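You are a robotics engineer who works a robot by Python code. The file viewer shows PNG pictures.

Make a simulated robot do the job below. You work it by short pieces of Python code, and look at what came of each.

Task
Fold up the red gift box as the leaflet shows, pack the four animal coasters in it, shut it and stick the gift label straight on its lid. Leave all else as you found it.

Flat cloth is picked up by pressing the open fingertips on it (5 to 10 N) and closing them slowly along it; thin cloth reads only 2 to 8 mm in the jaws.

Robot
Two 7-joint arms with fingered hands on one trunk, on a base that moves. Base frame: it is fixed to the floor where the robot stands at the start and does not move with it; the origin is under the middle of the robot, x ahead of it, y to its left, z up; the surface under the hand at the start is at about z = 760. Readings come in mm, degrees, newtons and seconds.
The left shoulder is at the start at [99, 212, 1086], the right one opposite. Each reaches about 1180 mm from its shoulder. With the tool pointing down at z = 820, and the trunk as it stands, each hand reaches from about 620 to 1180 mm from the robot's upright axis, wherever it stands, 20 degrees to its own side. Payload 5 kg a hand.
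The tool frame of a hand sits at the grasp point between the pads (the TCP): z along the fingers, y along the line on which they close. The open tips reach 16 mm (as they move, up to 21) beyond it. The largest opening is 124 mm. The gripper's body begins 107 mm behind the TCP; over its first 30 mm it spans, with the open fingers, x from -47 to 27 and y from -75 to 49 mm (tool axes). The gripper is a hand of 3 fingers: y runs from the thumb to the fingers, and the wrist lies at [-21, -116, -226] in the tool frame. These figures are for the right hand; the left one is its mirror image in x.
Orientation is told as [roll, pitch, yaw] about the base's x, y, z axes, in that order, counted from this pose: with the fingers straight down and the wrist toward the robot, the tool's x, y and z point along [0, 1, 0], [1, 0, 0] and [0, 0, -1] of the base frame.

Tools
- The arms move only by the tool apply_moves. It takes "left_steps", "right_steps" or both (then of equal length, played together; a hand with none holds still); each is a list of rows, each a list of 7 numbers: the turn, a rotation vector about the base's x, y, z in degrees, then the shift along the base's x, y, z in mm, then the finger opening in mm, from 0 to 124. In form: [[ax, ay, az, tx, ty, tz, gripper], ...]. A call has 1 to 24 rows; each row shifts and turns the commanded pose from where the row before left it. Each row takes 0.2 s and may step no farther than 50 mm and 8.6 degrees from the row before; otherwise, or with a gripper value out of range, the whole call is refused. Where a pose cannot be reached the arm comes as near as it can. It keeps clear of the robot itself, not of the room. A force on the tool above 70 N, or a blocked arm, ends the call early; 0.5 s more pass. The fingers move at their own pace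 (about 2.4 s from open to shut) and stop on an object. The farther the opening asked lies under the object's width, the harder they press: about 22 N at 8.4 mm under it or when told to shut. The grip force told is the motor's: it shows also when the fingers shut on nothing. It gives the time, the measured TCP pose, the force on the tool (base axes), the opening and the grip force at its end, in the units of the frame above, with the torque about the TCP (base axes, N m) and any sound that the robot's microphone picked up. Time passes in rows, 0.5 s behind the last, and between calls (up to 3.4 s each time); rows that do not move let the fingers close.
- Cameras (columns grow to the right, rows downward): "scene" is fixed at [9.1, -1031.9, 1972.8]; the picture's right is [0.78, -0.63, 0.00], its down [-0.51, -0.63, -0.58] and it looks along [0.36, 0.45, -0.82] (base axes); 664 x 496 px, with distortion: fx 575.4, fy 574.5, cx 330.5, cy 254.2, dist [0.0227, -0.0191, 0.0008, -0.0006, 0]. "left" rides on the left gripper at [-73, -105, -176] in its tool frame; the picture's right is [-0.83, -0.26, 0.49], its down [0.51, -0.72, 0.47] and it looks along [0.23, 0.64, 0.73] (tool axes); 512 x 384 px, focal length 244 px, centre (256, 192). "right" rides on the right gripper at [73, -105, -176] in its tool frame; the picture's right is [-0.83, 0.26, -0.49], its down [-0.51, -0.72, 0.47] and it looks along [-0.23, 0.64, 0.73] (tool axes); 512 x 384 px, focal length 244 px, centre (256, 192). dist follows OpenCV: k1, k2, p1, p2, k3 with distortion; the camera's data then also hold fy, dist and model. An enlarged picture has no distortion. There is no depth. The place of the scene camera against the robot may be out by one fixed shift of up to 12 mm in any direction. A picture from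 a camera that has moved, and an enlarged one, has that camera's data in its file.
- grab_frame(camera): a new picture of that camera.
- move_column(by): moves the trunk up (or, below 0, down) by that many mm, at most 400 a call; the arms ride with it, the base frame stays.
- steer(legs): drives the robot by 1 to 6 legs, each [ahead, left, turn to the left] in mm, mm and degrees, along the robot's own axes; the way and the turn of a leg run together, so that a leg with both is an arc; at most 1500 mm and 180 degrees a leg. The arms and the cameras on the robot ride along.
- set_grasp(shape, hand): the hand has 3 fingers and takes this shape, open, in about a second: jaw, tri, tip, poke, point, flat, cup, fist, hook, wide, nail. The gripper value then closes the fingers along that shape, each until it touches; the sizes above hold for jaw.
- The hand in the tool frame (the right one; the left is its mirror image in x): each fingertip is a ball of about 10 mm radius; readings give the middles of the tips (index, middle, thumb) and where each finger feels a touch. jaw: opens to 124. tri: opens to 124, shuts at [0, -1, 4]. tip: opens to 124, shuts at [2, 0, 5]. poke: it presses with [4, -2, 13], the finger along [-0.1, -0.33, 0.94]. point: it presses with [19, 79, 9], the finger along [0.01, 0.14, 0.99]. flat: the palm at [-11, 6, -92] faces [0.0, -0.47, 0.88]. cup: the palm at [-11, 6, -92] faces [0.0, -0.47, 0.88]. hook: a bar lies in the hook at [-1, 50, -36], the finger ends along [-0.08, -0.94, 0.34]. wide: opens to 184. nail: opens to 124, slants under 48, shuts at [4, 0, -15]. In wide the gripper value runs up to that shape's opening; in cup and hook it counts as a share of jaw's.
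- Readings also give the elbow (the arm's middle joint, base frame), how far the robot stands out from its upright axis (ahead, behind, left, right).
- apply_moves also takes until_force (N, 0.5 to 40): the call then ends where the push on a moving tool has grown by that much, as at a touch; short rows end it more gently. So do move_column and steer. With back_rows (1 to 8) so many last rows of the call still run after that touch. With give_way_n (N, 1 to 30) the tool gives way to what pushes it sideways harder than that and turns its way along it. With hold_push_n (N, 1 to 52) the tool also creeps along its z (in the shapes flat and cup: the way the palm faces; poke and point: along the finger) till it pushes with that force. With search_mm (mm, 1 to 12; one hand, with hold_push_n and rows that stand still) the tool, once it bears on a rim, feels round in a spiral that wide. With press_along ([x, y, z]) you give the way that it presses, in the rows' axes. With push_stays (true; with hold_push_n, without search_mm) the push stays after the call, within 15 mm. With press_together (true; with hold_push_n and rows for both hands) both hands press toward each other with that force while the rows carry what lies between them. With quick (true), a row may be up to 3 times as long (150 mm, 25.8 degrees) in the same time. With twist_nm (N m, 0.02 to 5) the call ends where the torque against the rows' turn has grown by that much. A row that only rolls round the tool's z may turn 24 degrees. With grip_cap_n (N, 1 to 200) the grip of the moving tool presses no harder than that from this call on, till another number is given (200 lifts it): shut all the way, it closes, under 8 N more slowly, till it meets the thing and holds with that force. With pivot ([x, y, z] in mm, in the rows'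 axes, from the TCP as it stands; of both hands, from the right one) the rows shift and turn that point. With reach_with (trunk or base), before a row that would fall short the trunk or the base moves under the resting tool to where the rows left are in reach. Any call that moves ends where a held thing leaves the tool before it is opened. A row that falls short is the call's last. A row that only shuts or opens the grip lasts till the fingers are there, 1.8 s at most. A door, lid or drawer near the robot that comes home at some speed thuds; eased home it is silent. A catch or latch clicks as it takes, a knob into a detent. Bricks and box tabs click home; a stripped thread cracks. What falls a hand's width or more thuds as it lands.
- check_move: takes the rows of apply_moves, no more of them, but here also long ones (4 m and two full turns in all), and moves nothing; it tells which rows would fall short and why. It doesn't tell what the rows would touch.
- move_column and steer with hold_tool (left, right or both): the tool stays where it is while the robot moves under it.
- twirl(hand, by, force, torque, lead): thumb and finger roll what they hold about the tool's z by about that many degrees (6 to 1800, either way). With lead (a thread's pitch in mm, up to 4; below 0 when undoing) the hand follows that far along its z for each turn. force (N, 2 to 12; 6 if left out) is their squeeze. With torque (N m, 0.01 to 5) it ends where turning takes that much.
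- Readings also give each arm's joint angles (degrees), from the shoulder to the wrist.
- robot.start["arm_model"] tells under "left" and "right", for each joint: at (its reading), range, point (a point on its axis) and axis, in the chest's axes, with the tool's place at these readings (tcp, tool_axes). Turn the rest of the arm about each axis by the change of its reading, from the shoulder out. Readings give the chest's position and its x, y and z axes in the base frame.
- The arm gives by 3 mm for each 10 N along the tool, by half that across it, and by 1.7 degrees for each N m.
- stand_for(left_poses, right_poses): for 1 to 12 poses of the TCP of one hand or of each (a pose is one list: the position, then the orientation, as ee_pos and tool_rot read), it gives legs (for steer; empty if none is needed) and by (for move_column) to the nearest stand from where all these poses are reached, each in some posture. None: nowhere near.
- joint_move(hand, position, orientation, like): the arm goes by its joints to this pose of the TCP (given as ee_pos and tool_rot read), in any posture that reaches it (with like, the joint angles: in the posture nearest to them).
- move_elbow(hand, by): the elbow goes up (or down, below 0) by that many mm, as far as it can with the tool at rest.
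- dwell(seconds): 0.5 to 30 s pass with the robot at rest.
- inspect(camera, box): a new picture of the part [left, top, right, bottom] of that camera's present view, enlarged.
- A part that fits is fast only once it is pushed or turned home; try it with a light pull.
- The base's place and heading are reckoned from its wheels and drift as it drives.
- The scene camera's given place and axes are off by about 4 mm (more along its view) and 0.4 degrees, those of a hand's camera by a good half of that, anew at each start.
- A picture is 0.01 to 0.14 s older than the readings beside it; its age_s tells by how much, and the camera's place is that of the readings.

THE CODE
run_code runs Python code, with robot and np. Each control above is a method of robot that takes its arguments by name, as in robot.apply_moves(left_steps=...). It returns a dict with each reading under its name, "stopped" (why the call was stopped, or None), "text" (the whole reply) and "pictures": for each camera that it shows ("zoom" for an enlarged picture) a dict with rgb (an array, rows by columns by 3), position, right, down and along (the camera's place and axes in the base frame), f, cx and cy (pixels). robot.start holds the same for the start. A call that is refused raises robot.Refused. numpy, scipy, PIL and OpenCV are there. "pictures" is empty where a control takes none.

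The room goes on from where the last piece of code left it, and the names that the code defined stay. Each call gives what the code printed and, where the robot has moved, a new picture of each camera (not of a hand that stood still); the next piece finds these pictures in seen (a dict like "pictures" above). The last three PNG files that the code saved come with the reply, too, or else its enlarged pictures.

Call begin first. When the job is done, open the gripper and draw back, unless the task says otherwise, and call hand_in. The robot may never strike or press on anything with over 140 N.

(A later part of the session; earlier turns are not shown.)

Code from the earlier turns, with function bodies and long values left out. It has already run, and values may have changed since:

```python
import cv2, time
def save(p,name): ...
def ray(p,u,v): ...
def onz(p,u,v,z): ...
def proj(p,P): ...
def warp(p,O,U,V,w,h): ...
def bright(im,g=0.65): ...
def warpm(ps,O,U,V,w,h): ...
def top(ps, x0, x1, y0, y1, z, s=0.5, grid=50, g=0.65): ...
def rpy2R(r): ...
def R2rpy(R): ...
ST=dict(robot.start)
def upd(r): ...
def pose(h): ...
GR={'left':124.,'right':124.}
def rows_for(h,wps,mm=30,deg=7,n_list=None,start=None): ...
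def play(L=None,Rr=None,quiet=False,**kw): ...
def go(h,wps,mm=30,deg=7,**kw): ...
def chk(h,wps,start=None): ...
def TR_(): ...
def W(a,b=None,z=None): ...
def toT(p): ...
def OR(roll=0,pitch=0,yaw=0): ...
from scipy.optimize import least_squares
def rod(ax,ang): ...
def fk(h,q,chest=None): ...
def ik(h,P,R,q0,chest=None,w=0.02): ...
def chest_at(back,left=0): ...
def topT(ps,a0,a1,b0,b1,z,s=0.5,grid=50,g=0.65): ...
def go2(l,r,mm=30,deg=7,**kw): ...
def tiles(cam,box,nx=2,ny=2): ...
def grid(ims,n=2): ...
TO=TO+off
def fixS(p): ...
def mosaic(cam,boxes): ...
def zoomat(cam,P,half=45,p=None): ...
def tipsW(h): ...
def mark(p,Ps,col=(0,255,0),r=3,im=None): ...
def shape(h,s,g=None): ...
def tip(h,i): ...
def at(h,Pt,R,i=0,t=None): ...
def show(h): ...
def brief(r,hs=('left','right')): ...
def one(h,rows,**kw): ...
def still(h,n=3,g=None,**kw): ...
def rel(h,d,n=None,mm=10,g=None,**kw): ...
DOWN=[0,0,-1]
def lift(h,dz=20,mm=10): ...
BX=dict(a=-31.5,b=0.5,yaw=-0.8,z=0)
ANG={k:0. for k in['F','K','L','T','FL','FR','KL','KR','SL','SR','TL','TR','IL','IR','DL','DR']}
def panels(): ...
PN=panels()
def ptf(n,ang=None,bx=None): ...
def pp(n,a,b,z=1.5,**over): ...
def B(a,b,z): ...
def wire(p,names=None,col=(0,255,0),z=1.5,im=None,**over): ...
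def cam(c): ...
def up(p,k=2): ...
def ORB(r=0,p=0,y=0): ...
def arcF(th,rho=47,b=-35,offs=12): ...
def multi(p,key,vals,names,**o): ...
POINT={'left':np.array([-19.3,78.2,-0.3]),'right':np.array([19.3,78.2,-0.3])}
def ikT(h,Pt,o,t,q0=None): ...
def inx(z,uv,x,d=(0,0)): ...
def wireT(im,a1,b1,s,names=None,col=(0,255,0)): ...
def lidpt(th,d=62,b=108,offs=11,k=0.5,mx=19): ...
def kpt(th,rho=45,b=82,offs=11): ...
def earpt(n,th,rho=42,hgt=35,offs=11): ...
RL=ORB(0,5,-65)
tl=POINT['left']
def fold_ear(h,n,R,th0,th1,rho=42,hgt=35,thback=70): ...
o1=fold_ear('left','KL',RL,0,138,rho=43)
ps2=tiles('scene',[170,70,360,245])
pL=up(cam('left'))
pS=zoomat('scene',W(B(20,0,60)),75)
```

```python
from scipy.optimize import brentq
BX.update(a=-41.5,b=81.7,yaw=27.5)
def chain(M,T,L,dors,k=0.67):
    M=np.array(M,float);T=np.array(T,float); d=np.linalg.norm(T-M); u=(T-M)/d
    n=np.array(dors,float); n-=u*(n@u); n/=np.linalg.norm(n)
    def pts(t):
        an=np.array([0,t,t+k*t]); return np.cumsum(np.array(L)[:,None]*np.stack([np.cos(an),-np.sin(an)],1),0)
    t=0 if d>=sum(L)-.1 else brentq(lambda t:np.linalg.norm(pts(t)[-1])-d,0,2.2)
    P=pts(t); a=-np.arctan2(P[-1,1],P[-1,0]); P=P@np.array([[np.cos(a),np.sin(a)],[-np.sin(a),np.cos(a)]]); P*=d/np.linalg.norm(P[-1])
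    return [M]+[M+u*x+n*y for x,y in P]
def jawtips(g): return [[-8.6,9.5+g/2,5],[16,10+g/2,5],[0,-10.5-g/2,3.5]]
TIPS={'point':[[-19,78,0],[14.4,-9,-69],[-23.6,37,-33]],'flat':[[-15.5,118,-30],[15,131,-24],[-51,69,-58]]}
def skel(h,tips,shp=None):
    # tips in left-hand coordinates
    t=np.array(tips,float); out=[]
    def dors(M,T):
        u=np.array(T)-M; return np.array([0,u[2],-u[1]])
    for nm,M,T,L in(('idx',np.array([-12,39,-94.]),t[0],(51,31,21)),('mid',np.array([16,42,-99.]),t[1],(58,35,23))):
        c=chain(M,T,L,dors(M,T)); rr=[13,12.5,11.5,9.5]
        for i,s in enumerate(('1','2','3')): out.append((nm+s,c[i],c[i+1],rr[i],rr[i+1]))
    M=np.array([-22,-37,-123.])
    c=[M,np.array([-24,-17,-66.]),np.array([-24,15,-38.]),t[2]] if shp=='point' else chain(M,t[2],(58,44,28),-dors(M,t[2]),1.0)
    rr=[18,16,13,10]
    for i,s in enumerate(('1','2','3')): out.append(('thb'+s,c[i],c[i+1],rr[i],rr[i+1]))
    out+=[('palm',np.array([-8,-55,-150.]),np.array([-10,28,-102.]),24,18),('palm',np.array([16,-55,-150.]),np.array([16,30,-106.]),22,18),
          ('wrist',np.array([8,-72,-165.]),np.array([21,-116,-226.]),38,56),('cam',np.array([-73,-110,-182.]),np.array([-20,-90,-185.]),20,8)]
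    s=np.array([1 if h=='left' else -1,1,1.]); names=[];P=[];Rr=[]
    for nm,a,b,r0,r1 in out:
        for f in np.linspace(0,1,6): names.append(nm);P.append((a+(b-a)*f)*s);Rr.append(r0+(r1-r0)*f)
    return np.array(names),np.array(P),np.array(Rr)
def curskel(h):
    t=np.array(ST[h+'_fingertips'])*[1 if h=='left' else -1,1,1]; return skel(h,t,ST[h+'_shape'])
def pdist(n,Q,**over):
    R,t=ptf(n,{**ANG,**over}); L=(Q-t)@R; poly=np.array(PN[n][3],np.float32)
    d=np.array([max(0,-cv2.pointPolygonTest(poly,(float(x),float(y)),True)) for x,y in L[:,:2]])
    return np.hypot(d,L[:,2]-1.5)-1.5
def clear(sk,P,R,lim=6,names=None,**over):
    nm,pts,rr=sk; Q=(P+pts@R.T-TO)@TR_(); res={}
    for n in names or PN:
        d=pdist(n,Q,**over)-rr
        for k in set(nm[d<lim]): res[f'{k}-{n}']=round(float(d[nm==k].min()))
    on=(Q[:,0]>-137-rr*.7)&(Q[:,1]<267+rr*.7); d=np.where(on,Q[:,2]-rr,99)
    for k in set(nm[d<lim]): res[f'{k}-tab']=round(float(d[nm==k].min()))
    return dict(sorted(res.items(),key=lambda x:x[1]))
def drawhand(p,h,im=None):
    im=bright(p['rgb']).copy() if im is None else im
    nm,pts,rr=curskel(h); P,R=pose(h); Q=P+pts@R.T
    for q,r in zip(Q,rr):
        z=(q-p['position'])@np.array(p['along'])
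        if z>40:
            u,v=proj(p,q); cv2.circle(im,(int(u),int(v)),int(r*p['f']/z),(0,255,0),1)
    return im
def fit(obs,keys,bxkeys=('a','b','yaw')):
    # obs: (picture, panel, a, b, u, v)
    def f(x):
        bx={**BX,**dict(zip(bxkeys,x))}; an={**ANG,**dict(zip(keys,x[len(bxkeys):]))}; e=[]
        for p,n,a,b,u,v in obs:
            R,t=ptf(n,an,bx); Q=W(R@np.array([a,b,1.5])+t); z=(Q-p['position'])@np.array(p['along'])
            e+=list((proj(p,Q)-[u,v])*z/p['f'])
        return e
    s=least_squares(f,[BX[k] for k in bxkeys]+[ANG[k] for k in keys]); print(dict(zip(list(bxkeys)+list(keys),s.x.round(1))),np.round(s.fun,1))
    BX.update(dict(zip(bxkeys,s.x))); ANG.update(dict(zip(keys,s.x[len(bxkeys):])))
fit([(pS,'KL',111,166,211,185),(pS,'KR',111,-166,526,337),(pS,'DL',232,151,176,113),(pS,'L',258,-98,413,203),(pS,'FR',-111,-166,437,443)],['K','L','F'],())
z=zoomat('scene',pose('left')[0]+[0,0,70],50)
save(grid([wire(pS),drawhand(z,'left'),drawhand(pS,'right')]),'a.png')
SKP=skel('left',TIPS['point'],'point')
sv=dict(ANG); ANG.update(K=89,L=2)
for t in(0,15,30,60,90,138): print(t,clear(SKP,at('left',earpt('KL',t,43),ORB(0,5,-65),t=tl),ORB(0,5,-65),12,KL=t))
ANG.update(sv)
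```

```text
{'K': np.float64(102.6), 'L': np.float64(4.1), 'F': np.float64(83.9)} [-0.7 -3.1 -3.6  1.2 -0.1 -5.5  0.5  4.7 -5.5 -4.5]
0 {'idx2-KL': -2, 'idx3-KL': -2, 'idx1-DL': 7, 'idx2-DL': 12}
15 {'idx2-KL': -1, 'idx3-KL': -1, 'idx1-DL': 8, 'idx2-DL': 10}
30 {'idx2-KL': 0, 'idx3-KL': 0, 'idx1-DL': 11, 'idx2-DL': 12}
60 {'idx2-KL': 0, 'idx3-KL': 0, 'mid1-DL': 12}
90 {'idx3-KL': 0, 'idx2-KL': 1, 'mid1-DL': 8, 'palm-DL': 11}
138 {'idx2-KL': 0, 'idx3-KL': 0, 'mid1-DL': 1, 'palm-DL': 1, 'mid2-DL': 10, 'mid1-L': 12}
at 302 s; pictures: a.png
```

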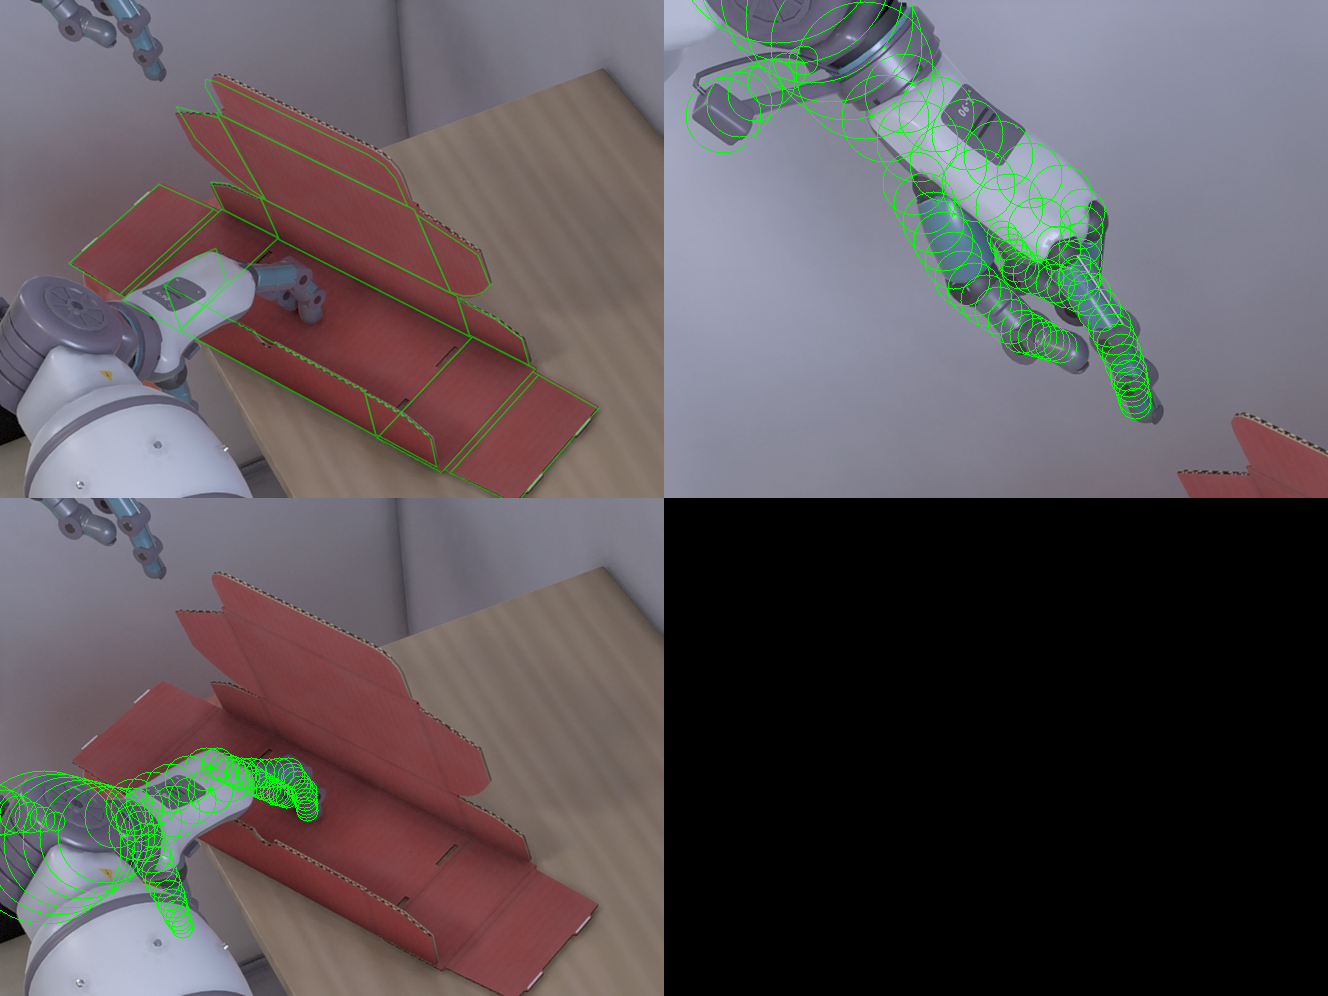

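```python
def hold_jaw(h,a,b,N=14,yaw=0):
    R=ORB(0,-15,yaw); t=(tip(h,0)+tip(h,1))/2
    r=go(h,[(at(h,B(a,b,40),R,t=t),R),(at(h,B(a,b,21),R,t=t),R)],mm=12,quiet=True)
    r=rel(h,[0,0,-16],mm=2,until_force=3,quiet=True)
    r=still(h,8,hold_push_n=N,press_along=DOWN,push_stays=True); return r
lift('right',22)
r=hold_jaw('right',-15,-5)
ANG['F']=87
def kin(th,rho=52,b=85,offs=11): return pp('K',66+rho,b,1.5+offs,K=th)
for o in([15,-10,-55],[25,-5,-65],[20,0,-60]):
    RL=ORB(*o); print(o)
    for t,of in((102,25),(102,11),(80,11),(50,11)): print('  ',t,clear(SKP,at('left',kin(t,offs=of),RL,t=tl),RL,14,K=t))
    nm,pts,rr=SKP; Q=at('left',kin(102,offs=25),RL,t=tl)+pts@RL.T
    n2,p2,r2=curskel('right'); P2,R2=pose('right'); Q2=P2+p2@R2.T
    D=np.linalg.norm(Q[:,None]-Q2[None],axis=2)-rr[:,None]-r2[None]; print('  hands',D.min())
```

```text
right: T[-116.3   43.1   -1.5] rotT[ -0.4 -15.3  27.4] F_T[ 0.3 -0.2  1.8] w116.0 gf0.0 tips[[-57.8, 82.4, 13.3], [-47.2, 61.8, 12.3], [-177.8, 10.8, -22.5]] touch[None, [-10.2, 76.3, 16.7], None]
stopped in row 7 (right hand): the force on the tool changed by as much as was asked; the commanded pose now lies on the row's line, as far along as the tool got
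right: T[-116.9   43.7   -5.2] rotT[ -0.5 -17.2  27.5] F_T[-2.8 -0.8 14. ] w116.1 gf0.1 tips[[-60.0, 83.5, 11.8], [-46.2, 62.4, 11.8], [-177.9, 12.3, -27.9]] touch[None, [-12.3, 75.4, 14.9], None]

[15, -10, -55]
   102 {'mid1-DL': 7, 'thb3-FL': 10, 'palm-DL': 10, 'mid2-DL': 12, 'idx3-K': 14}
   102 {'mid1-DL': -7, 'palm-DL': -4, 'mid2-DL': -1, 'idx3-K': 0, 'idx2-L': 0, 'idx3-L': 0, 'idx2-DL': 3, 'idx3-DL': 3, 'idx2-K': 4, 'idx1-L': 4, 'idx1-DL': 4, 'idx3-KL': 9, 'idx2-KL': 10}
   80 {'idx3-K': 0, 'idx3-L': 4, 'idx2-L': 8, 'idx3-DL': 8, 'idx2-K': 9, 'idx2-DL': 10, 'idx3-KL': 11}
   50 {'idx3-K': 0, 'idx3-L': 4, 'idx3-DL': 10, 'idx3-KL': 11}
  hands 75.11674430306255
[25, -5, -65]
   102 {'mid2-DL': 7, 'mid1-DL': 7, 'palm-DL': 11, 'thb3-FL': 13, 'idx3-K': 14}
   102 {'mid1-DL': -7, 'mid2-DL': -7, 'palm-DL': -3, 'idx3-K': 0, 'idx3-L': 1, 'idx2-L': 2, 'idx2-K': 5, 'idx2-DL': 6, 'idx3-DL': 6, 'idx1-L': 8, 'idx1-DL': 8, 'idx3-KL': 10, 'mid1-L': 12, 'idx2-KL': 13}
   80 {'idx3-K': 0, 'idx3-L': 4, 'idx2-L': 9, 'idx3-DL': 9, 'idx2-K': 11, 'idx3-KL': 11, 'mid2-DL': 11, 'mid1-DL': 11, 'idx2-DL': 12}
   50 {'idx3-K': 0, 'idx3-L': 4, 'idx3-DL': 10, 'idx3-KL': 11}
  hands 74.71069729528364
[20, 0, -60]
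   102 {'mid1-DL': 0, 'palm-DL': 1, 'mid2-DL': 4, 'mid1-L': 9, 'idx3-K': 14, 'idx2-L': 14, 'idx3-L': 14}
   102 {'mid1-DL': -14, 'palm-DL': -13, 'mid2-DL': -10, 'idx3-K': 0, 'idx2-L': 0, 'idx3-L': 0, 'idx1-L': 2, 'idx2-K': 3, 'mid1-L': 4, 'idx2-DL': 4, 'idx1-DL': 4, 'idx3-DL': 5, 'palm-L': 9, 'idx3-KL': 10, 'idx2-KL': 12, 'mid3-DL': 12}
   80 {'idx3-K': 0, 'idx3-L': 3, 'idx2-L': 7, 'idx3-DL': 8, 'idx2-K': 9, 'mid2-DL': 10, 'mid1-DL': 10, 'idx3-KL': 11, 'idx2-DL': 11}
   50 {'idx3-K': 0, 'idx3-L': 4, 'idx3-KL': 10, 'idx3-DL': 10}
  hands 74.93915983224949
at 312 s; pictures: scene, right
```

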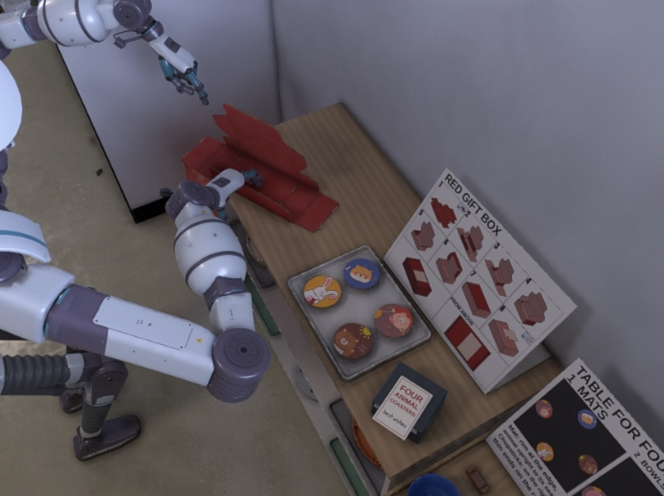

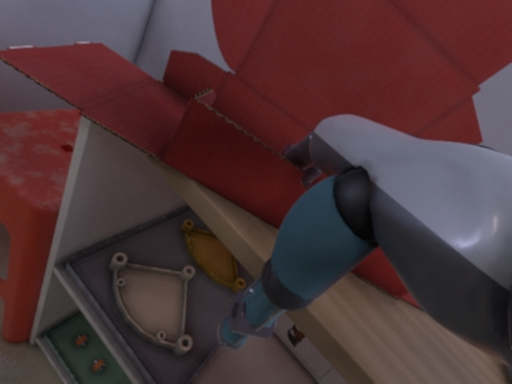

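```python
RL=ORB(15,-10,-55)
A=lambda P,R=None:(at('left',P,RL if R is None else R,t=tl),RL if R is None else R)
def lin(th,d=35,b=78,offs=11): return pp('L',129+d,b,1.5+offs,K=th,L=max(-12,4-(102-th)*0.45))
s0=lin(102,offs=32)
print(clear(SKP,*A(s0),14),clear(SKP,*A(s0+TR_().T@(TR_()@(B(0,110,0)-B(0,0,0)))),14))
def unbend(th):
    r=go('left',[A(lin(t)) for t in list(np.arange(102,th+3,-10))+[th]],mm=5)
    z1=multi(zoomat('scene',W(B(60,0,70)),75),'K',[th-10,th,th+10],['K','KR'])
    r=go('left',[A(lin(t)) for t in np.arange(th+12,102,12)]+[A(s0)],mm=8,quiet=True)
    z2=multi(zoomat('scene',W(B(60,0,70)),75),'K',[80,90,100],['K','KR','KL','L'],L=2)
    return [z1,z2]
r=go('left',[A(B(10,200,110)),A(s0)],mm=12,until_force=3)
if not r['stopped']: save(grid(unbend(58)),'a.png')
```

```text
{'mid1-DL': 13} {}
left: T[-125.8  208.9   78. ] rotT[ 14.9 -10.  -27.7] F_T[ 0.  -0.1  0.6] w0.2 gf0.0 tips[[-66.4, 156.9, 86.8], [-146.2, 215.3, 145.6], [-112.3, 166.3, 110.1]] touchNone

left: T[-35.3 257.7  80.6] rotT[ 14.8 -10.2 -27.3] F_T[-1.1  0.7  0.1] w119.2 gf0.1 tips[[24.7, 205.9, 91.3], [-55.9, 264.3, 148.1], [-21.5, 215.4, 112.9]] touch[[-14.1, 86.1, 7.4], None, None]
at 334 s; pictures: scene, left, a.png
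```

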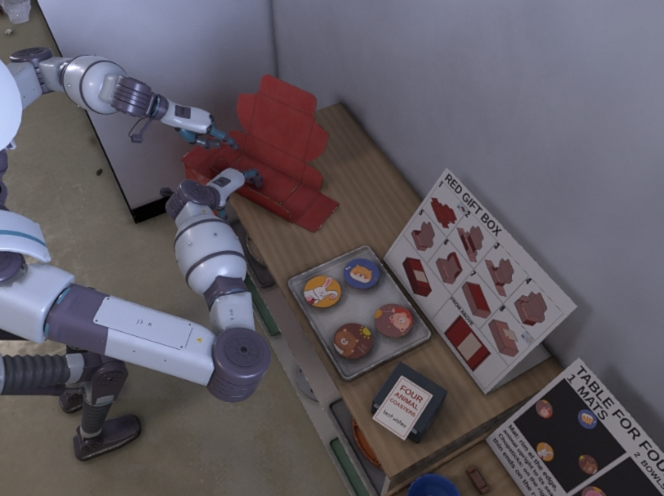

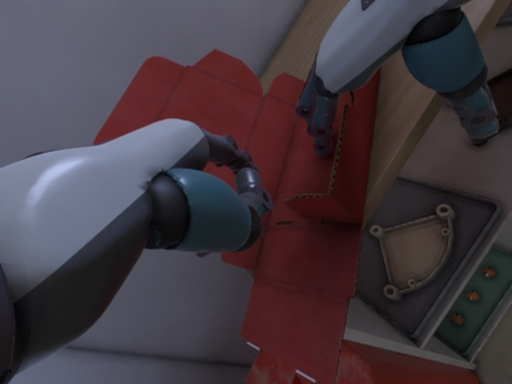

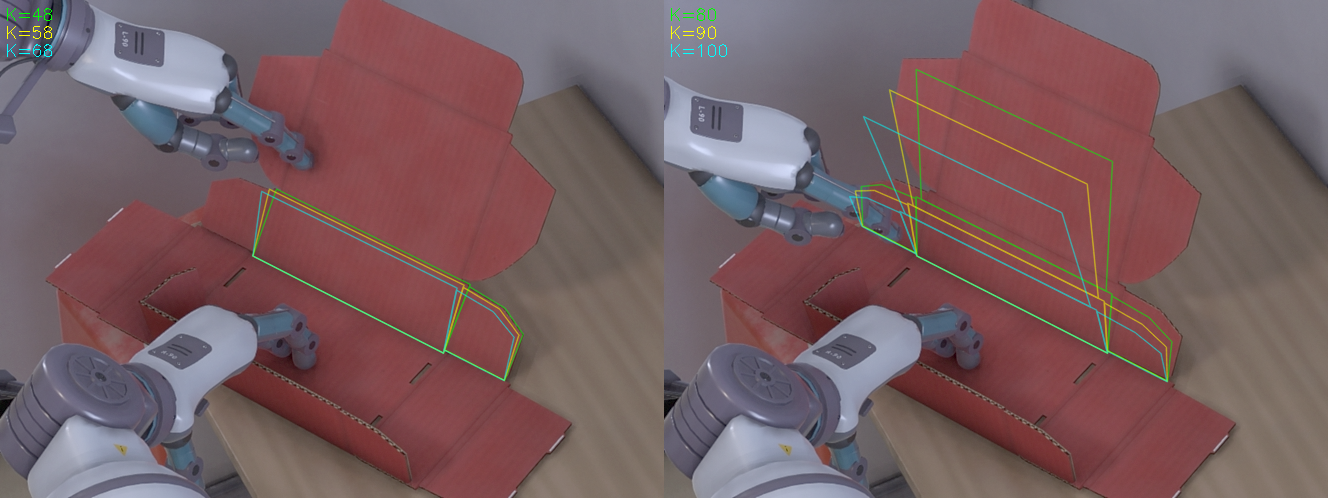

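```python
r=go('left',[A(B(10,215,110))],mm=15,quiet=True)
ANG.update(K=68,L=0)
pS=zoomat('scene',W(B(40,0,60)),75); save(grid([wire(pS),wire(up(cam('left'),1.3))]),'a.png')
for o in([-25,-15,-95],[-15,-20,-100],[-10,-20,-90]):
    R_=ORB(*o); print(o,ikT('left',kpt(68),[o[0],o[1],o[2]+BX['yaw']],tl))
    for t,of in((68,22),(68,11),(90,11),(110,11),(132,11)): print('  ',t,clear(SKP,*A(kpt(t,47,82,offs=of),R_),8,K=t))
print('ear')
for o in([-15,-5,-90],[-15,0,-75],[-10,5,-60],[0,10,-60],[15,10,-70]):
    R_=ORB(*o); print(o)
    for t in(0,30,60,90,115,138): print('  ',t,clear(SKP,*A(earpt('KL',t,50,22),R_),8,KL=t,K=89))
```

```text
[-25, -15, -95] [  3.2 197.4  39.1] [-25, -15, -67.5] err0 mg35 q[ 87.  48. -46.  77. 117. -80. -46.] elbow[-395.  565.  135.] wrist[ 35. 466. 170.]
   68 {}
   68 {'idx3-K': 0, 'idx2-K': 2, 'idx2-L': 2, 'idx3-L': 2, 'idx2-DL': 4, 'idx3-DL': 4, 'idx1-DL': 7}
   90 {'idx3-K': 0, 'idx3-L': 6}
   110 {'idx3-K': 0}
   132 {'idx3-K': 0}
[-15, -20, -100] [  3.2 197.4  39.1] [-15, -20, -72.5] err0 mg40 q[ 86.  49. -46.  80. 119. -75. -56.] elbow[-408.  576.  135.] wrist[ 20. 468. 167.]
   68 {}
   68 {'idx2-K': 0, 'idx3-K': 0, 'idx2-L': 0, 'idx3-L': 0, 'idx2-DL': 1, 'idx1-DL': 2, 'idx3-DL': 2, 'idx1-L': 5, 'idx2-KL': 6, 'idx3-KL': 6, 'thb3-KL': 7}
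   90 {'idx3-K': 0, 'idx3-L': 5, 'idx2-K': 7, 'idx2-L': 7, 'idx2-DL': 8, 'idx3-DL': 8}
   110 {'idx3-K': 0}
   132 {'idx3-K': 0}
[-10, -20, -90] [  3.2 197.4  39.1] [-10, -20, -62.5] err0 mg51 q[ 80.  56. -43.  92. 113. -60. -47.] elbow[-460.  611.  138.] wrist[-45. 461. 175.]
   68 {'idx1-DL': 2, 'palm-DL': 3, 'idx2-DL': 4, 'thb3-KL': 5, 'idx2-L': 6, 'thb2-KL': 6, 'idx2-K': 7, 'idx3-K': 7, 'idx3-L': 7}
   68 {'idx1-DL': -9, 'idx2-DL': -7, 'idx2-L': -5, 'thb3-KL': -5, 'palm-DL': -5, 'idx3-L': -4, 'idx2-K': -3, 'idx3-K': -3, 'thb2-KL': -3, 'idx3-DL': -2, 'idx1-L': 1, 'idx2-KL': 2, 'idx3-KL': 2, 'thb3-DL': 8}
   90 {'idx3-K': 0, 'thb3-KL': 0, 'thb2-KL': 1, 'idx2-K': 3, 'idx2-L': 3, 'idx3-L': 3, 'idx2-DL': 4, 'idx3-DL': 4, 'idx2-KL': 7, 'idx3-KL': 7}
   110 {'idx3-K': 0, 'thb2-KL': 5, 'thb3-KL': 5, 'idx3-L': 7}
   132 {'idx3-K': 0, 'thb2-KL': 8, 'thb3-KL': 8}
ear
[-15, -5, -90]
   0 {'idx3-KL': 7, 'idx3-tab': 7}
   30 {'idx3-KL': 8}
   60 {'idx3-KL': 5}
   90 {'idx3-KL': 0, 'idx1-DL': 0, 'idx2-KL': 4, 'palm-DL': 4, 'mid1-DL': 6}
   115 {'palm-DL': -14, 'idx1-DL': -5, 'idx2-KL': -4, 'idx3-KL': -4, 'mid1-DL': -2}
   138 {'palm-DL': -17, 'idx1-DL': -13, 'idx2-KL': -11, 'idx3-KL': -11, 'idx1-L': -3, 'mid1-DL': 1, 'idx2-L': 2, 'mid2-DL': 3, 'idx2-DL': 3, 'mid2-K': 7, 'idx2-K': 7, 'mid1-K': 7, 'mid1-KL': 7, 'mid2-KL': 7, 'idx1-KL': 7}
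[-15, 0, -75]
   0 {'idx3-KL': 7, 'idx3-tab': 7}
   30 {'idx3-KL': 8}
   60 {'idx3-KL': 5}
   90 {'idx3-KL': 0, 'mid1-DL': 2, 'idx2-KL': 4, 'palm-DL': 8}
   115 {'palm-DL': -12, 'mid1-DL': -11, 'idx2-KL': -4, 'idx3-KL': -4, 'idx1-DL': 6}
   138 {'idx2-KL': -10, 'idx3-KL': -10, 'mid1-DL': -9, 'palm-DL': -9, 'idx1-DL': -2, 'mid2-DL': 0, 'idx1-L': 4, 'idx2-L': 6, 'idx2-DL': 7}
[-10, 5, -60]
   0 {'idx3-KL': 7, 'idx3-tab': 7, 'idx2-KL': 8}
   30 {'idx3-KL': 8}
   60 {'idx3-KL': 5}
   90 {'idx3-KL': 0, 'idx2-KL': 3, 'mid1-DL': 3}
   115 {'idx2-KL': -4, 'idx3-KL': -4, 'mid1-DL': -4, 'palm-DL': -4}
   138 {'mid1-DL': -12, 'palm-DL': -12, 'idx2-KL': -9, 'idx3-KL': -9, 'mid2-DL': 6}
[0, 10, -60]
   0 {'idx2-KL': 5, 'idx3-KL': 6, 'thb3-KL': 7, 'idx3-tab': 7}
   30 {'idx2-KL': 7, 'idx3-KL': 7}
   60 {'idx2-KL': 4, 'idx3-KL': 4}
   90 {'idx2-KL': -1, 'idx3-KL': -1, 'mid1-DL': 5, 'palm-DL': 7}
   115 {'idx2-KL': -6, 'idx3-KL': -6, 'mid1-DL': 5, 'palm-DL': 6}
   138 {'idx2-KL': -9, 'idx3-KL': -9, 'mid1-DL': -2, 'palm-DL': -2, 'mid1-L': 1, 'palm-L': 6, 'mid2-DL': 7}
[15, 10, -70]
   0 {'idx2-KL': -4, 'idx1-KL': 1, 'idx3-KL': 1, 'idx1-DL': 7, 'idx3-tab': 7, 'thb3-KL': 8}
   30 {'idx2-KL': 0, 'idx3-KL': 1, 'mid1-DL': 8}
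   60 {'idx2-KL': 0, 'idx3-KL': 0}
   90 {'idx2-KL': -3, 'idx3-KL': -3}
   115 {'idx2-KL': -5, 'idx3-KL': -5}
   138 {'idx2-KL': -7, 'idx3-KL': -7}
at 339 s; pictures: scene, left, a.png
```

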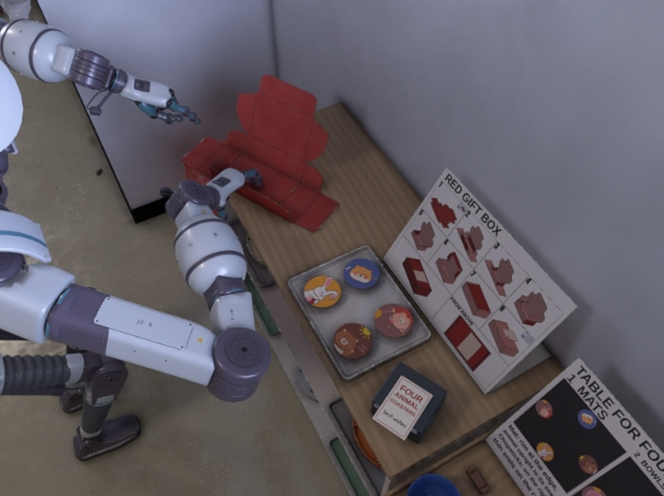

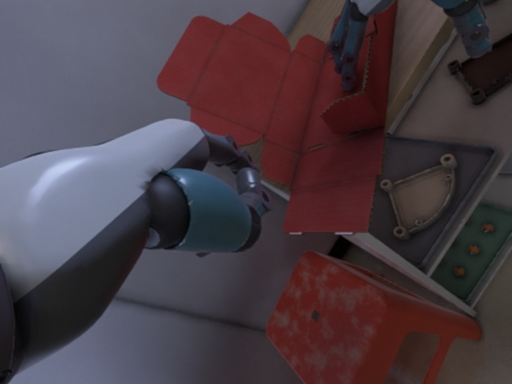

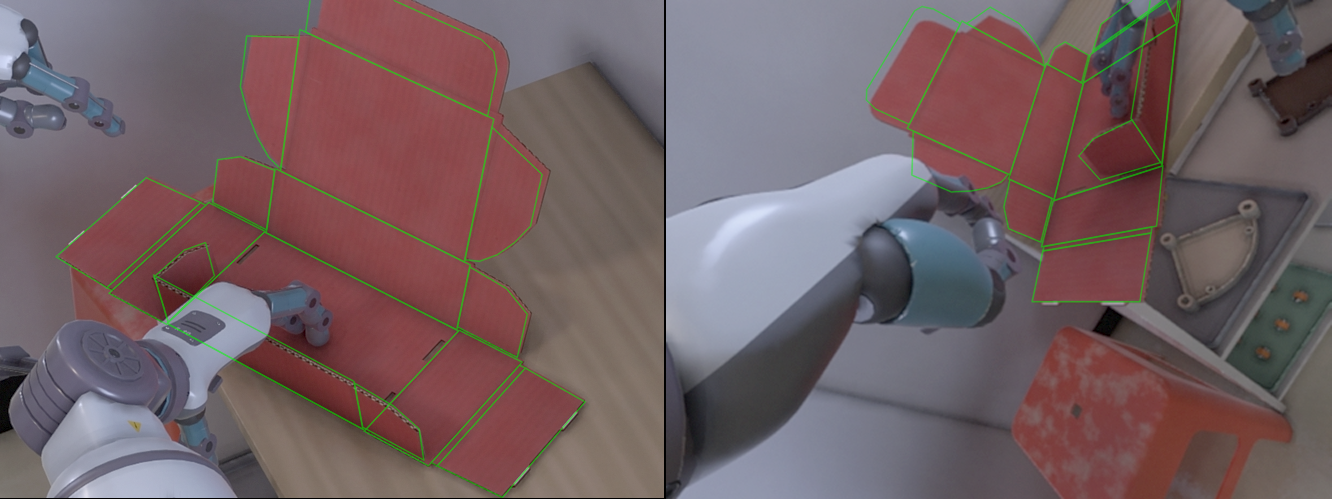

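```python
RL=ORB(-25,-15,-95)
def seeK(vals,L=2): return multi(zoomat('scene',W(B(50,0,70)),70),'K',vals,['K','KR','KL','L'],L=L)
r=go('left',[A(B(80,225,80)),A(kpt(68,47,200,22))],mm=15,quiet=True)
r=go('left',[A(kpt(68,47,80,22))],mm=8,until_force=2.5)
def pushK(th0,th):
    r=go('left',[A(kpt(t,47,80)) for t in list(np.arange(th0,th-4,10))+[th]],mm=4); still('left',2,quiet=True)
    z1=seeK([120,130,140],5)
    r=go('left',[A(kpt(t,47,80)) for t in (115,100,85,72)],mm=7,quiet=True)
    return [z1,seeK([80,90,100])]
if not r['stopped']: save(grid(pushK(68,135)),'a.png')
```

```text
left: T[  1.3 274.6   8.8] rotT[-24.7 -15.1 -67.6] F_T[ 0.5 -1.  -0.4] w119.2 gf0.0 tips[[15.5, 200.7, 37.0], [31.0, 312.1, 61.0], [3.9, 248.4, 57.1]] touchNone

left: T[-56.  246.9  13.1] rotT[-25.5 -15.3 -66.9] F_T[3.1 1.3 1.2] w0.0 gf0.1 tips[[-43.6, 173.3, 41.5], [-26.0, 285.1, 64.6], [-52.6, 221.2, 61.6]] touch[[-24.2, 83.4, 7.2], None, None]
at 358 s; pictures: scene, left, a.png
```

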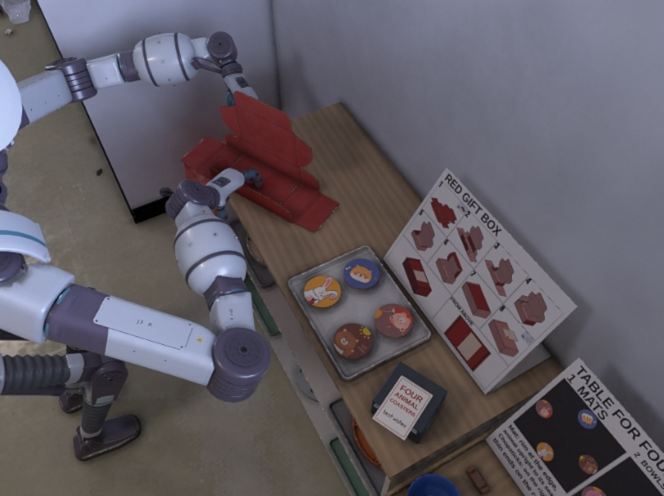

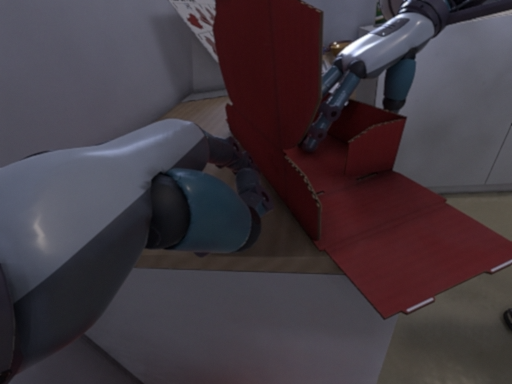

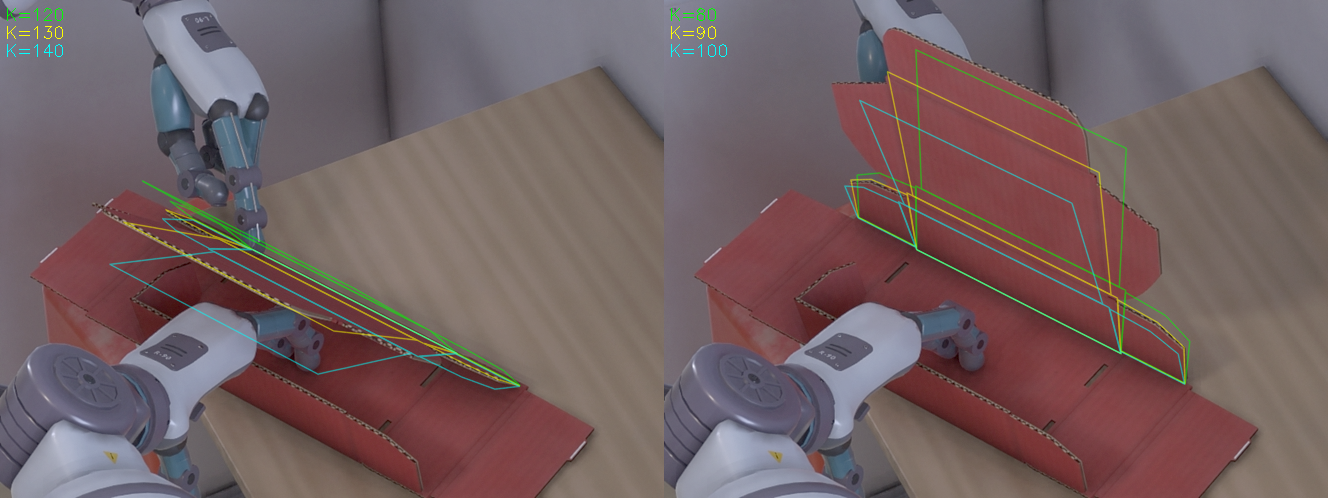

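```python
ANG.update(K=92,L=2)
def ear_or(t): 
    f=np.clip(t/138,0,1); return [np.interp(t,[0,45,90,138],[-18,-12,2,14]),np.interp(t,[0,45,90,138],[-2,-2,0,3]),np.interp(t,[0,45,90,138],[-85,-80,-68,-65])]
for t in(0,15,30,45,60,75,90,105,120,138):
    R_=ORB(*ear_or(t)); print(t,clear(SKP,*A(earpt('KL',t,49,23),R_),10,KL=t))
```

```text
0 {'idx3-KL': 0, 'idx2-KL': 6}
15 {'idx3-KL': 0, 'idx2-KL': 6}
30 {'idx3-KL': 0, 'idx2-KL': 6, 'idx3-SL': 10}
45 {'idx3-KL': 0, 'idx2-KL': 6, 'idx3-SL': 9}
60 {'idx3-KL': 0, 'idx2-KL': 5, 'idx3-SL': 9}
75 {'idx3-KL': 0, 'idx2-KL': 3, 'idx3-SL': 9}
90 {'idx3-KL': 0, 'idx2-KL': 2, 'idx3-SL': 8}
105 {'idx3-KL': 0, 'idx2-KL': 1, 'idx2-FL': 6, 'idx3-FL': 6, 'idx3-B': 8, 'idx3-SL': 9}
120 {'idx3-KL': 0, 'idx2-KL': 1, 'thb3-FL': 7, 'idx2-FL': 8, 'idx3-B': 9}
138 {'thb3-FL': -6, 'idx3-KL': 0, 'idx2-KL': 1, 'thb2-FL': 7, 'idx3-B': 9}
at 358 s; pictures: none, as the robot has not moved
```

```python
R_=ORB(*ear_or(0))
r=go('left',[A(earpt('KL',0,49,45,30),RL),A(earpt('KL',0,49,23,22),R_)],mm=10,until_force=3)
E=lambda t,of=11:A(earpt('KL',t,49,23,of),ORB(*ear_or(t)))
r=go('left',[E(t) for t in(0,15,30,45,60)],mm=5,until_force=3)
save(grid([wire(zoomat('scene',W(B(40,100,40)),40),['K','KL','F','FL'],KL=60),wire(up(cam('left'),1.3),['K','KL','F','FL'],KL=60)]),'a.png')
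```

```text
left: T[-61.7 332.9  13.3] rotT[-18.1  -1.8 -57.8] F_T[0.1 0.1 0.2] w0.0 gf0.1 tips[[-36.2, 257.8, 21.8], [-37.8, 360.9, 73.9], [-52.9, 296.3, 53.4]] touchNone

left: T[-116.2  288.3   17. ] rotT[ -7.6  -1.4 -48.4] F_T[-0.2  1.  -0.2] w0.0 gf0.0 tips[[-78.9, 217.0, 21.4], [-105.8, 311.7, 83.1], [-106.5, 248.7, 54.0]] touch[[-26.4, 85.5, 6.7], None, None]
at 370 s; pictures: scene, left, a.png
```

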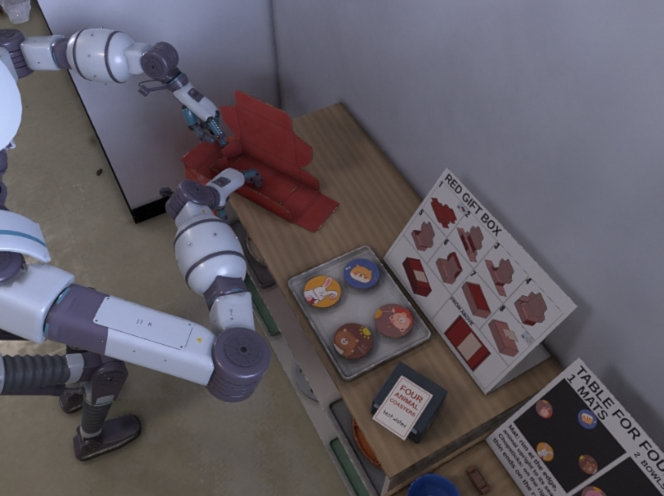

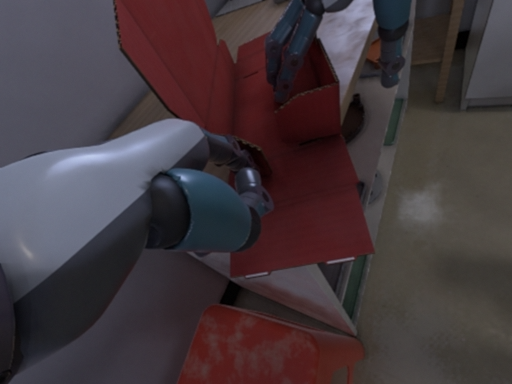

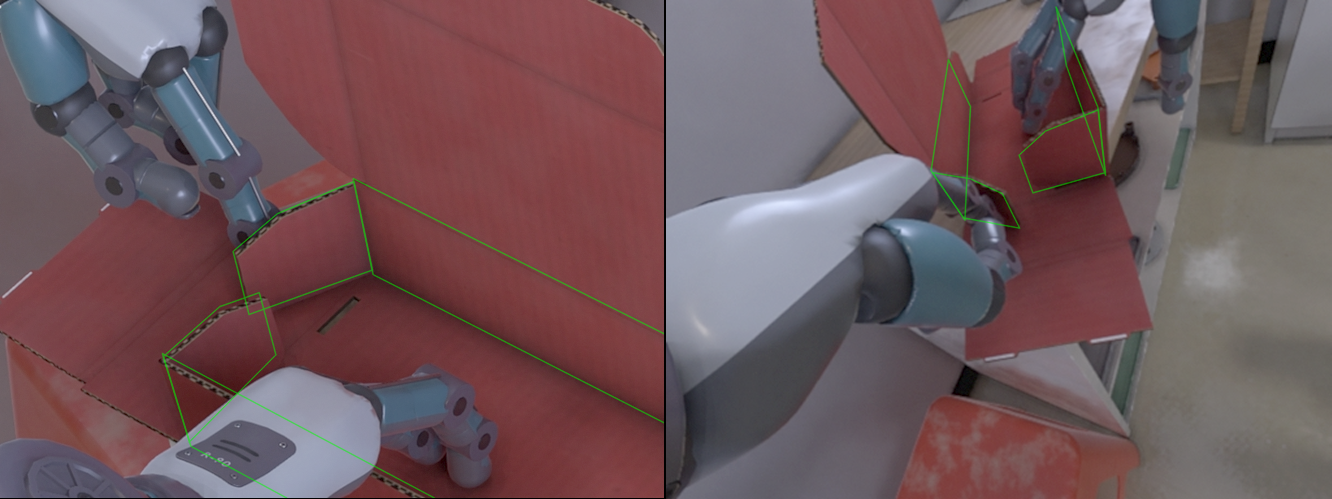

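```python
r=go('left',[E(t) for t in(75,90,105,120,137)],mm=5,until_force=4)
z1=multi(zoomat('scene',W(B(30,100,40)),40),'KL',[130,140],['K','KL'])
r=go('left',[E(t) for t in(120,105,90)]+[E(85,22),A(earpt('KL',85,49,23,40)+[0,0,60],ORB(0,0,-68))],mm=7)
z2=multi(zoomat('scene',W(B(30,100,40)),40),'KL',[80,90,100],['K','KL'])
save(grid([z1,z2,wire(up(cam('left'),1.3),['K','KL','F','FL'],KL=90)]),'a.png')
```

```text
left: T[-107.6  219.9   31.4] rotT[ 13.8   2.8 -37.5] F_T[-1.2  0.7  0.3] w119.1 gf0.0 tips[[-58.2, 158.4, 23.4], [-113.5, 221.4, 102.0], [-96.1, 172.2, 56.3]] touch[[-13.6, 87.2, 0.6], None, None]

left: T[-139.1  289.1   79.6] rotT[  0.    0.2 -40.5] F_T[0.6 0.1 0.7] w119.1 gf0.0 tips[[-93.1, 224.6, 79.6], [-136.4, 305.7, 148.4], [-126.3, 247.1, 112.8]] touchNone
at 381 s; pictures: scene, left, a.png
```

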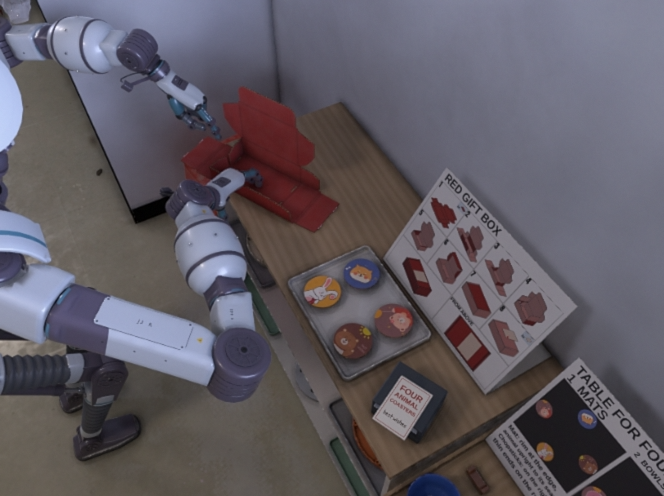

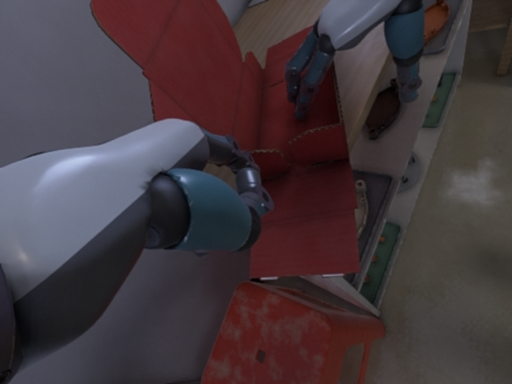

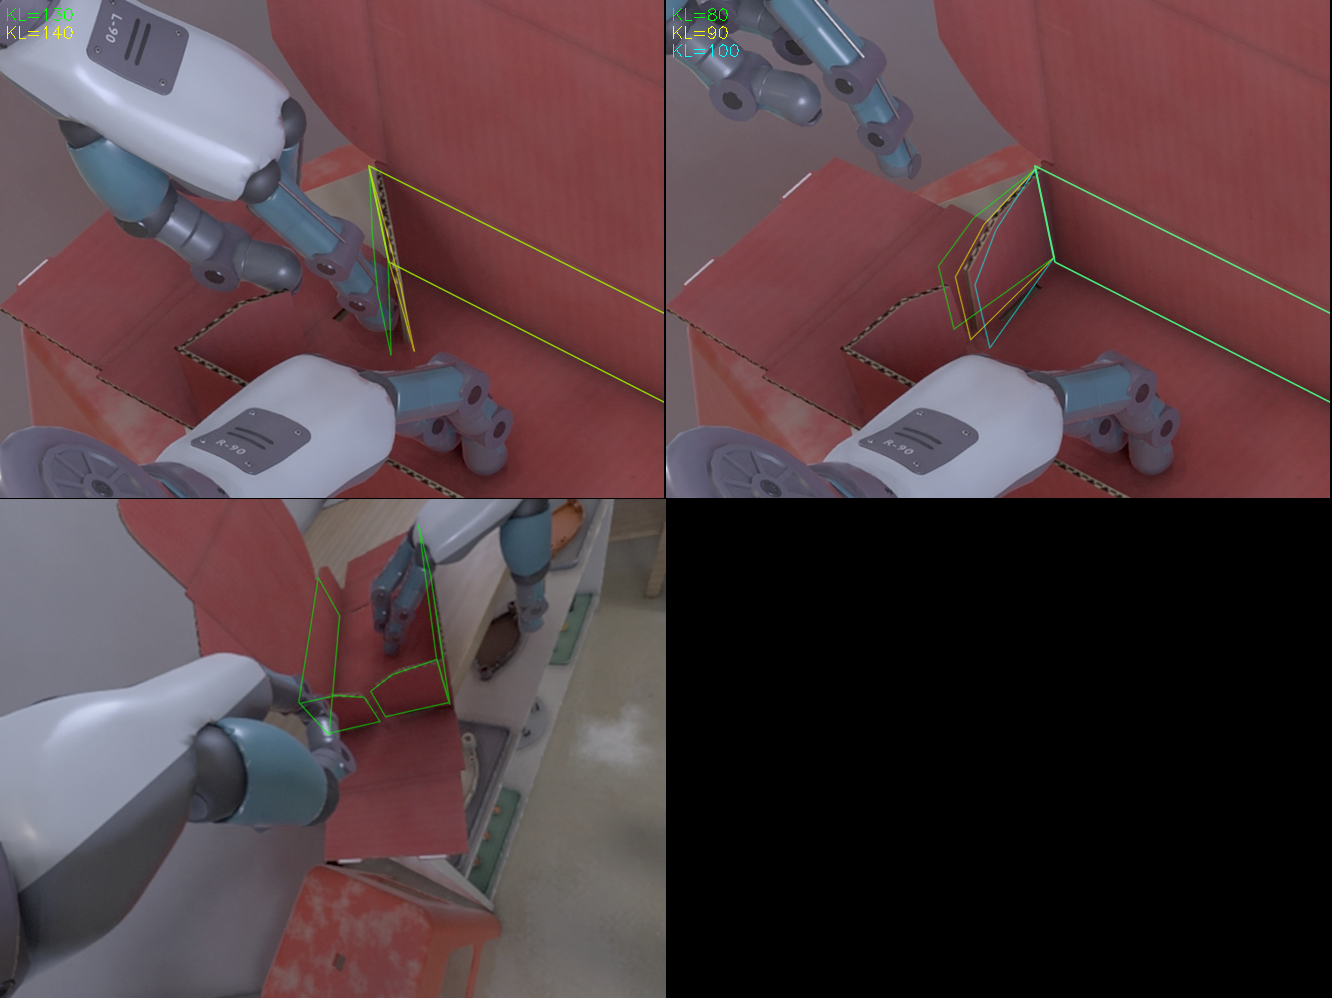

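```python
ANG.update(KL=92,K=91)
SKPR=skel('right',TIPS['point'],'point'); tr_=POINT['right']
AR=lambda P,R:(at('right',P,R,t=tr_),R)
for o in([0,5,-90],[5,10,-90]):
    print(o,clear(SKP,*A(B(-15,-10,12),ORB(*o)),20))
def ear_orR(t): return [-np.interp(t,[0,45,90,138],[-18,-12,2,14]),np.interp(t,[0,45,90,138],[-2,-2,0,3]),-np.interp(t,[0,45,90,138],[-72,-72,-68,-65])]
def leaf_d(h,P,R,q0=None):
    q,e,mg=ik(h,P,R,np.array(ST[h+'_joint angles']) if q0 is None else q0); _,_,pts=fk(h,q)
    el=toT(pts[3]);wr=toT(pts[5]); seg=np.linspace(wr,el,12); rad=np.interp(np.linspace(0,1,12),[0,.2,.35,.6,.75,1],[60,60,92,92,60,65])
    Lf=np.array([[140+142*f,b,264*f] for f in np.linspace(0,1,10) for b in np.linspace(-308,-735,15)])
    return round(e),round(mg),round((np.linalg.norm(seg[:,None]-Lf[None],axis=2)-rad[:,None]).min()),wr.round(0),el.round(0)
for t in(0,30,60,90,120,138):
    o=ear_orR(t); R_=ORB(*o); P_=AR(earpt('KR',t,49,23),R_)[0]; print(t,clear(SKPR,P_,R_,10,KR=t),leaf_d('right',P_,R_))
def ear_orF(t): return [np.interp(t,[0,45,90,138],[-15,-12,0,10]),np.interp(t,[0,45,90,138],[0,0,-2,3]),np.interp(t,[0,45,90,138],[75,75,75,80])]
for t in(0,30,60,90,120,138):
    o=ear_orF(t); R_=ORB(*o); P_=AR(earpt('FR',t,49,23),R_)[0]; print(t,clear(SKPR,P_,R_,10,FR=t),leaf_d('right',P_,R_))
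```

```text
[0, 5, -90] {'idx3-B': -1, 'idx3-tab': 2, 'wrist-DL': 8, 'wrist-L': 13, 'palm-DL': 15, 'wrist-T': 16, 'palm-L': 17, 'idx2-B': 18, 'thb2-FL': 19, 'thb1-FL': 19}
[5, 10, -90] {'idx3-B': -1, 'idx3-tab': 2, 'wrist-T': 16, 'idx2-B': 18}
0 {'idx3-KR': 0, 'idx2-KR': 4} (0, 15, 51, array([ 237., -199.,  218.]), array([-201., -258.,  251.]))
30 {'idx3-KR': 0, 'idx2-KR': 6, 'idx3-SR': 10} (0, 23, 50, array([ 199., -213.,  225.]), array([-223., -346.,  241.]))
60 {'idx3-KR': 0, 'idx2-KR': 4, 'idx3-SR': 10} (0, 33, 83, array([ 144., -215.,  236.]), array([-251., -414.,  242.]))
90 {'idx3-KR': 0, 'idx2-KR': 2, 'idx3-SR': 9} (0, 44, 143, array([  78., -203.,  249.]), array([-282., -462.,  234.]))
120 {'idx3-KR': 0, 'idx2-KR': 1, 'idx3-B': 9} (0, 51, 196, array([  30., -175.,  257.]), array([-293., -477.,  233.]))
138 {'idx3-KR': 0, 'idx2-KR': 2, 'idx3-B': 10} (0, 50, 224, array([   8., -156.,  260.]), array([-295., -477.,  224.]))
0 {'idx3-FR': 0, 'idx2-FR': 1} (0, 47, 198, array([ -17., -284.,  250.]), array([-362., -560.,  271.]))
30 {'idx3-FR': 0, 'idx2-FR': 2} (0, 45, 174, array([  14., -269.,  252.]), array([-334., -538.,  308.]))
60 {'idx3-FR': 0, 'idx2-FR': 2} (0, 48, 151, array([  47., -245.,  251.]), array([-309., -508.,  274.]))
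90 {'idx3-FR': 0, 'idx2-FR': 3} (0, 42, 133, array([  79., -217.,  244.]), array([-284., -471.,  256.]))
120 {'idx3-FR': 0, 'idx2-FR': 4} (0, 36, 148, array([  96., -171.,  249.]), array([-260., -435.,  260.]))
138 {'idx3-FR': 0, 'idx2-FR': 5} (0, 31, 162, array([ 100., -147.,  250.]), array([-251., -417.,  252.]))
at 381 s; pictures: none, as the robot has not moved
```

```python
lift('right',115,mm=15)
RR=ORB(0,0,60)
r=go('right',(W(B(-90,-190,130)),RR),mm=20)
shape('right','point'); GR['right']=0; still('right',3,quiet=True)
def hold_point(h,a,b,o,N=13):
    R=ORB(*o); t=POINT[h]
    r=go(h,[(at(h,B(a,b,95),R,t=t),R)],mm=15,quiet=True)
    r=go(h,[(at(h,B(a,b,20),R,t=t),R)],mm=12,until_force=4,quiet=True)
    if r['stopped']: return r
    r=rel(h,[0,0,-16],mm=2,until_force=3,quiet=True)
    return still(h,8,hold_push_n=N,press_along=DOWN,push_stays=True)
r=go('left',[A(B(-15,140,100),ORB(8,4,-85))],mm=15,quiet=True)
r=hold_point('left',-12,-12,[8,4,-85])
pS=zoomat('scene',W(B(0,-20,40)),65)
save(wire(pS),'a.png'); save(wire(up(cam('right'))),'b.png')
```

```text
right: T[ -31.7 -128.2  130.4] rotT[ 0.1 -0.5 87.7] F_T[ 0.8  0.8 -1.2] w116.5 gf0.0 tips[[-36.9, -56.8, 127.2], [-13.6, -58.1, 126.2], [-34.4, -199.9, 127.9]] touchNone

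right point [[19.0, 79.8, -1.0], [-14.1, -8.8, -66.1], [24.6, 39.2, -33.3]]
left: T[-72.  142.2  19.1] rotT[  7.9   3.7 -57.9] F_T[-0.4  0.1  1.5] w0.0 gf0.0 tips[[-46.4, 67.2, 10.1], [-70.3, 148.6, 89.7], [-75.1, 94.6, 46.4]] touch[[-21.5, 80.9, 9.3], None, None]
stopped in row 6 (left hand): the force on the tool changed by as much as was asked; the commanded pose now lies on the row's line, as far along as the tool got
left: T[-71.4 142.5  15.7] rotT[  7.7   2.  -58.1] F_T[-2.2  2.8 12.8] w119.0 gf0.0 tips[[-46.1, 66.8, 11.5], [-70.6, 150.8, 86.1], [-75.0, 95.6, 44.2]] touch[[-25.0, 85.3, 7.1], None, None]
at 406 s; pictures: scene, right, left, a.png, b.png
```

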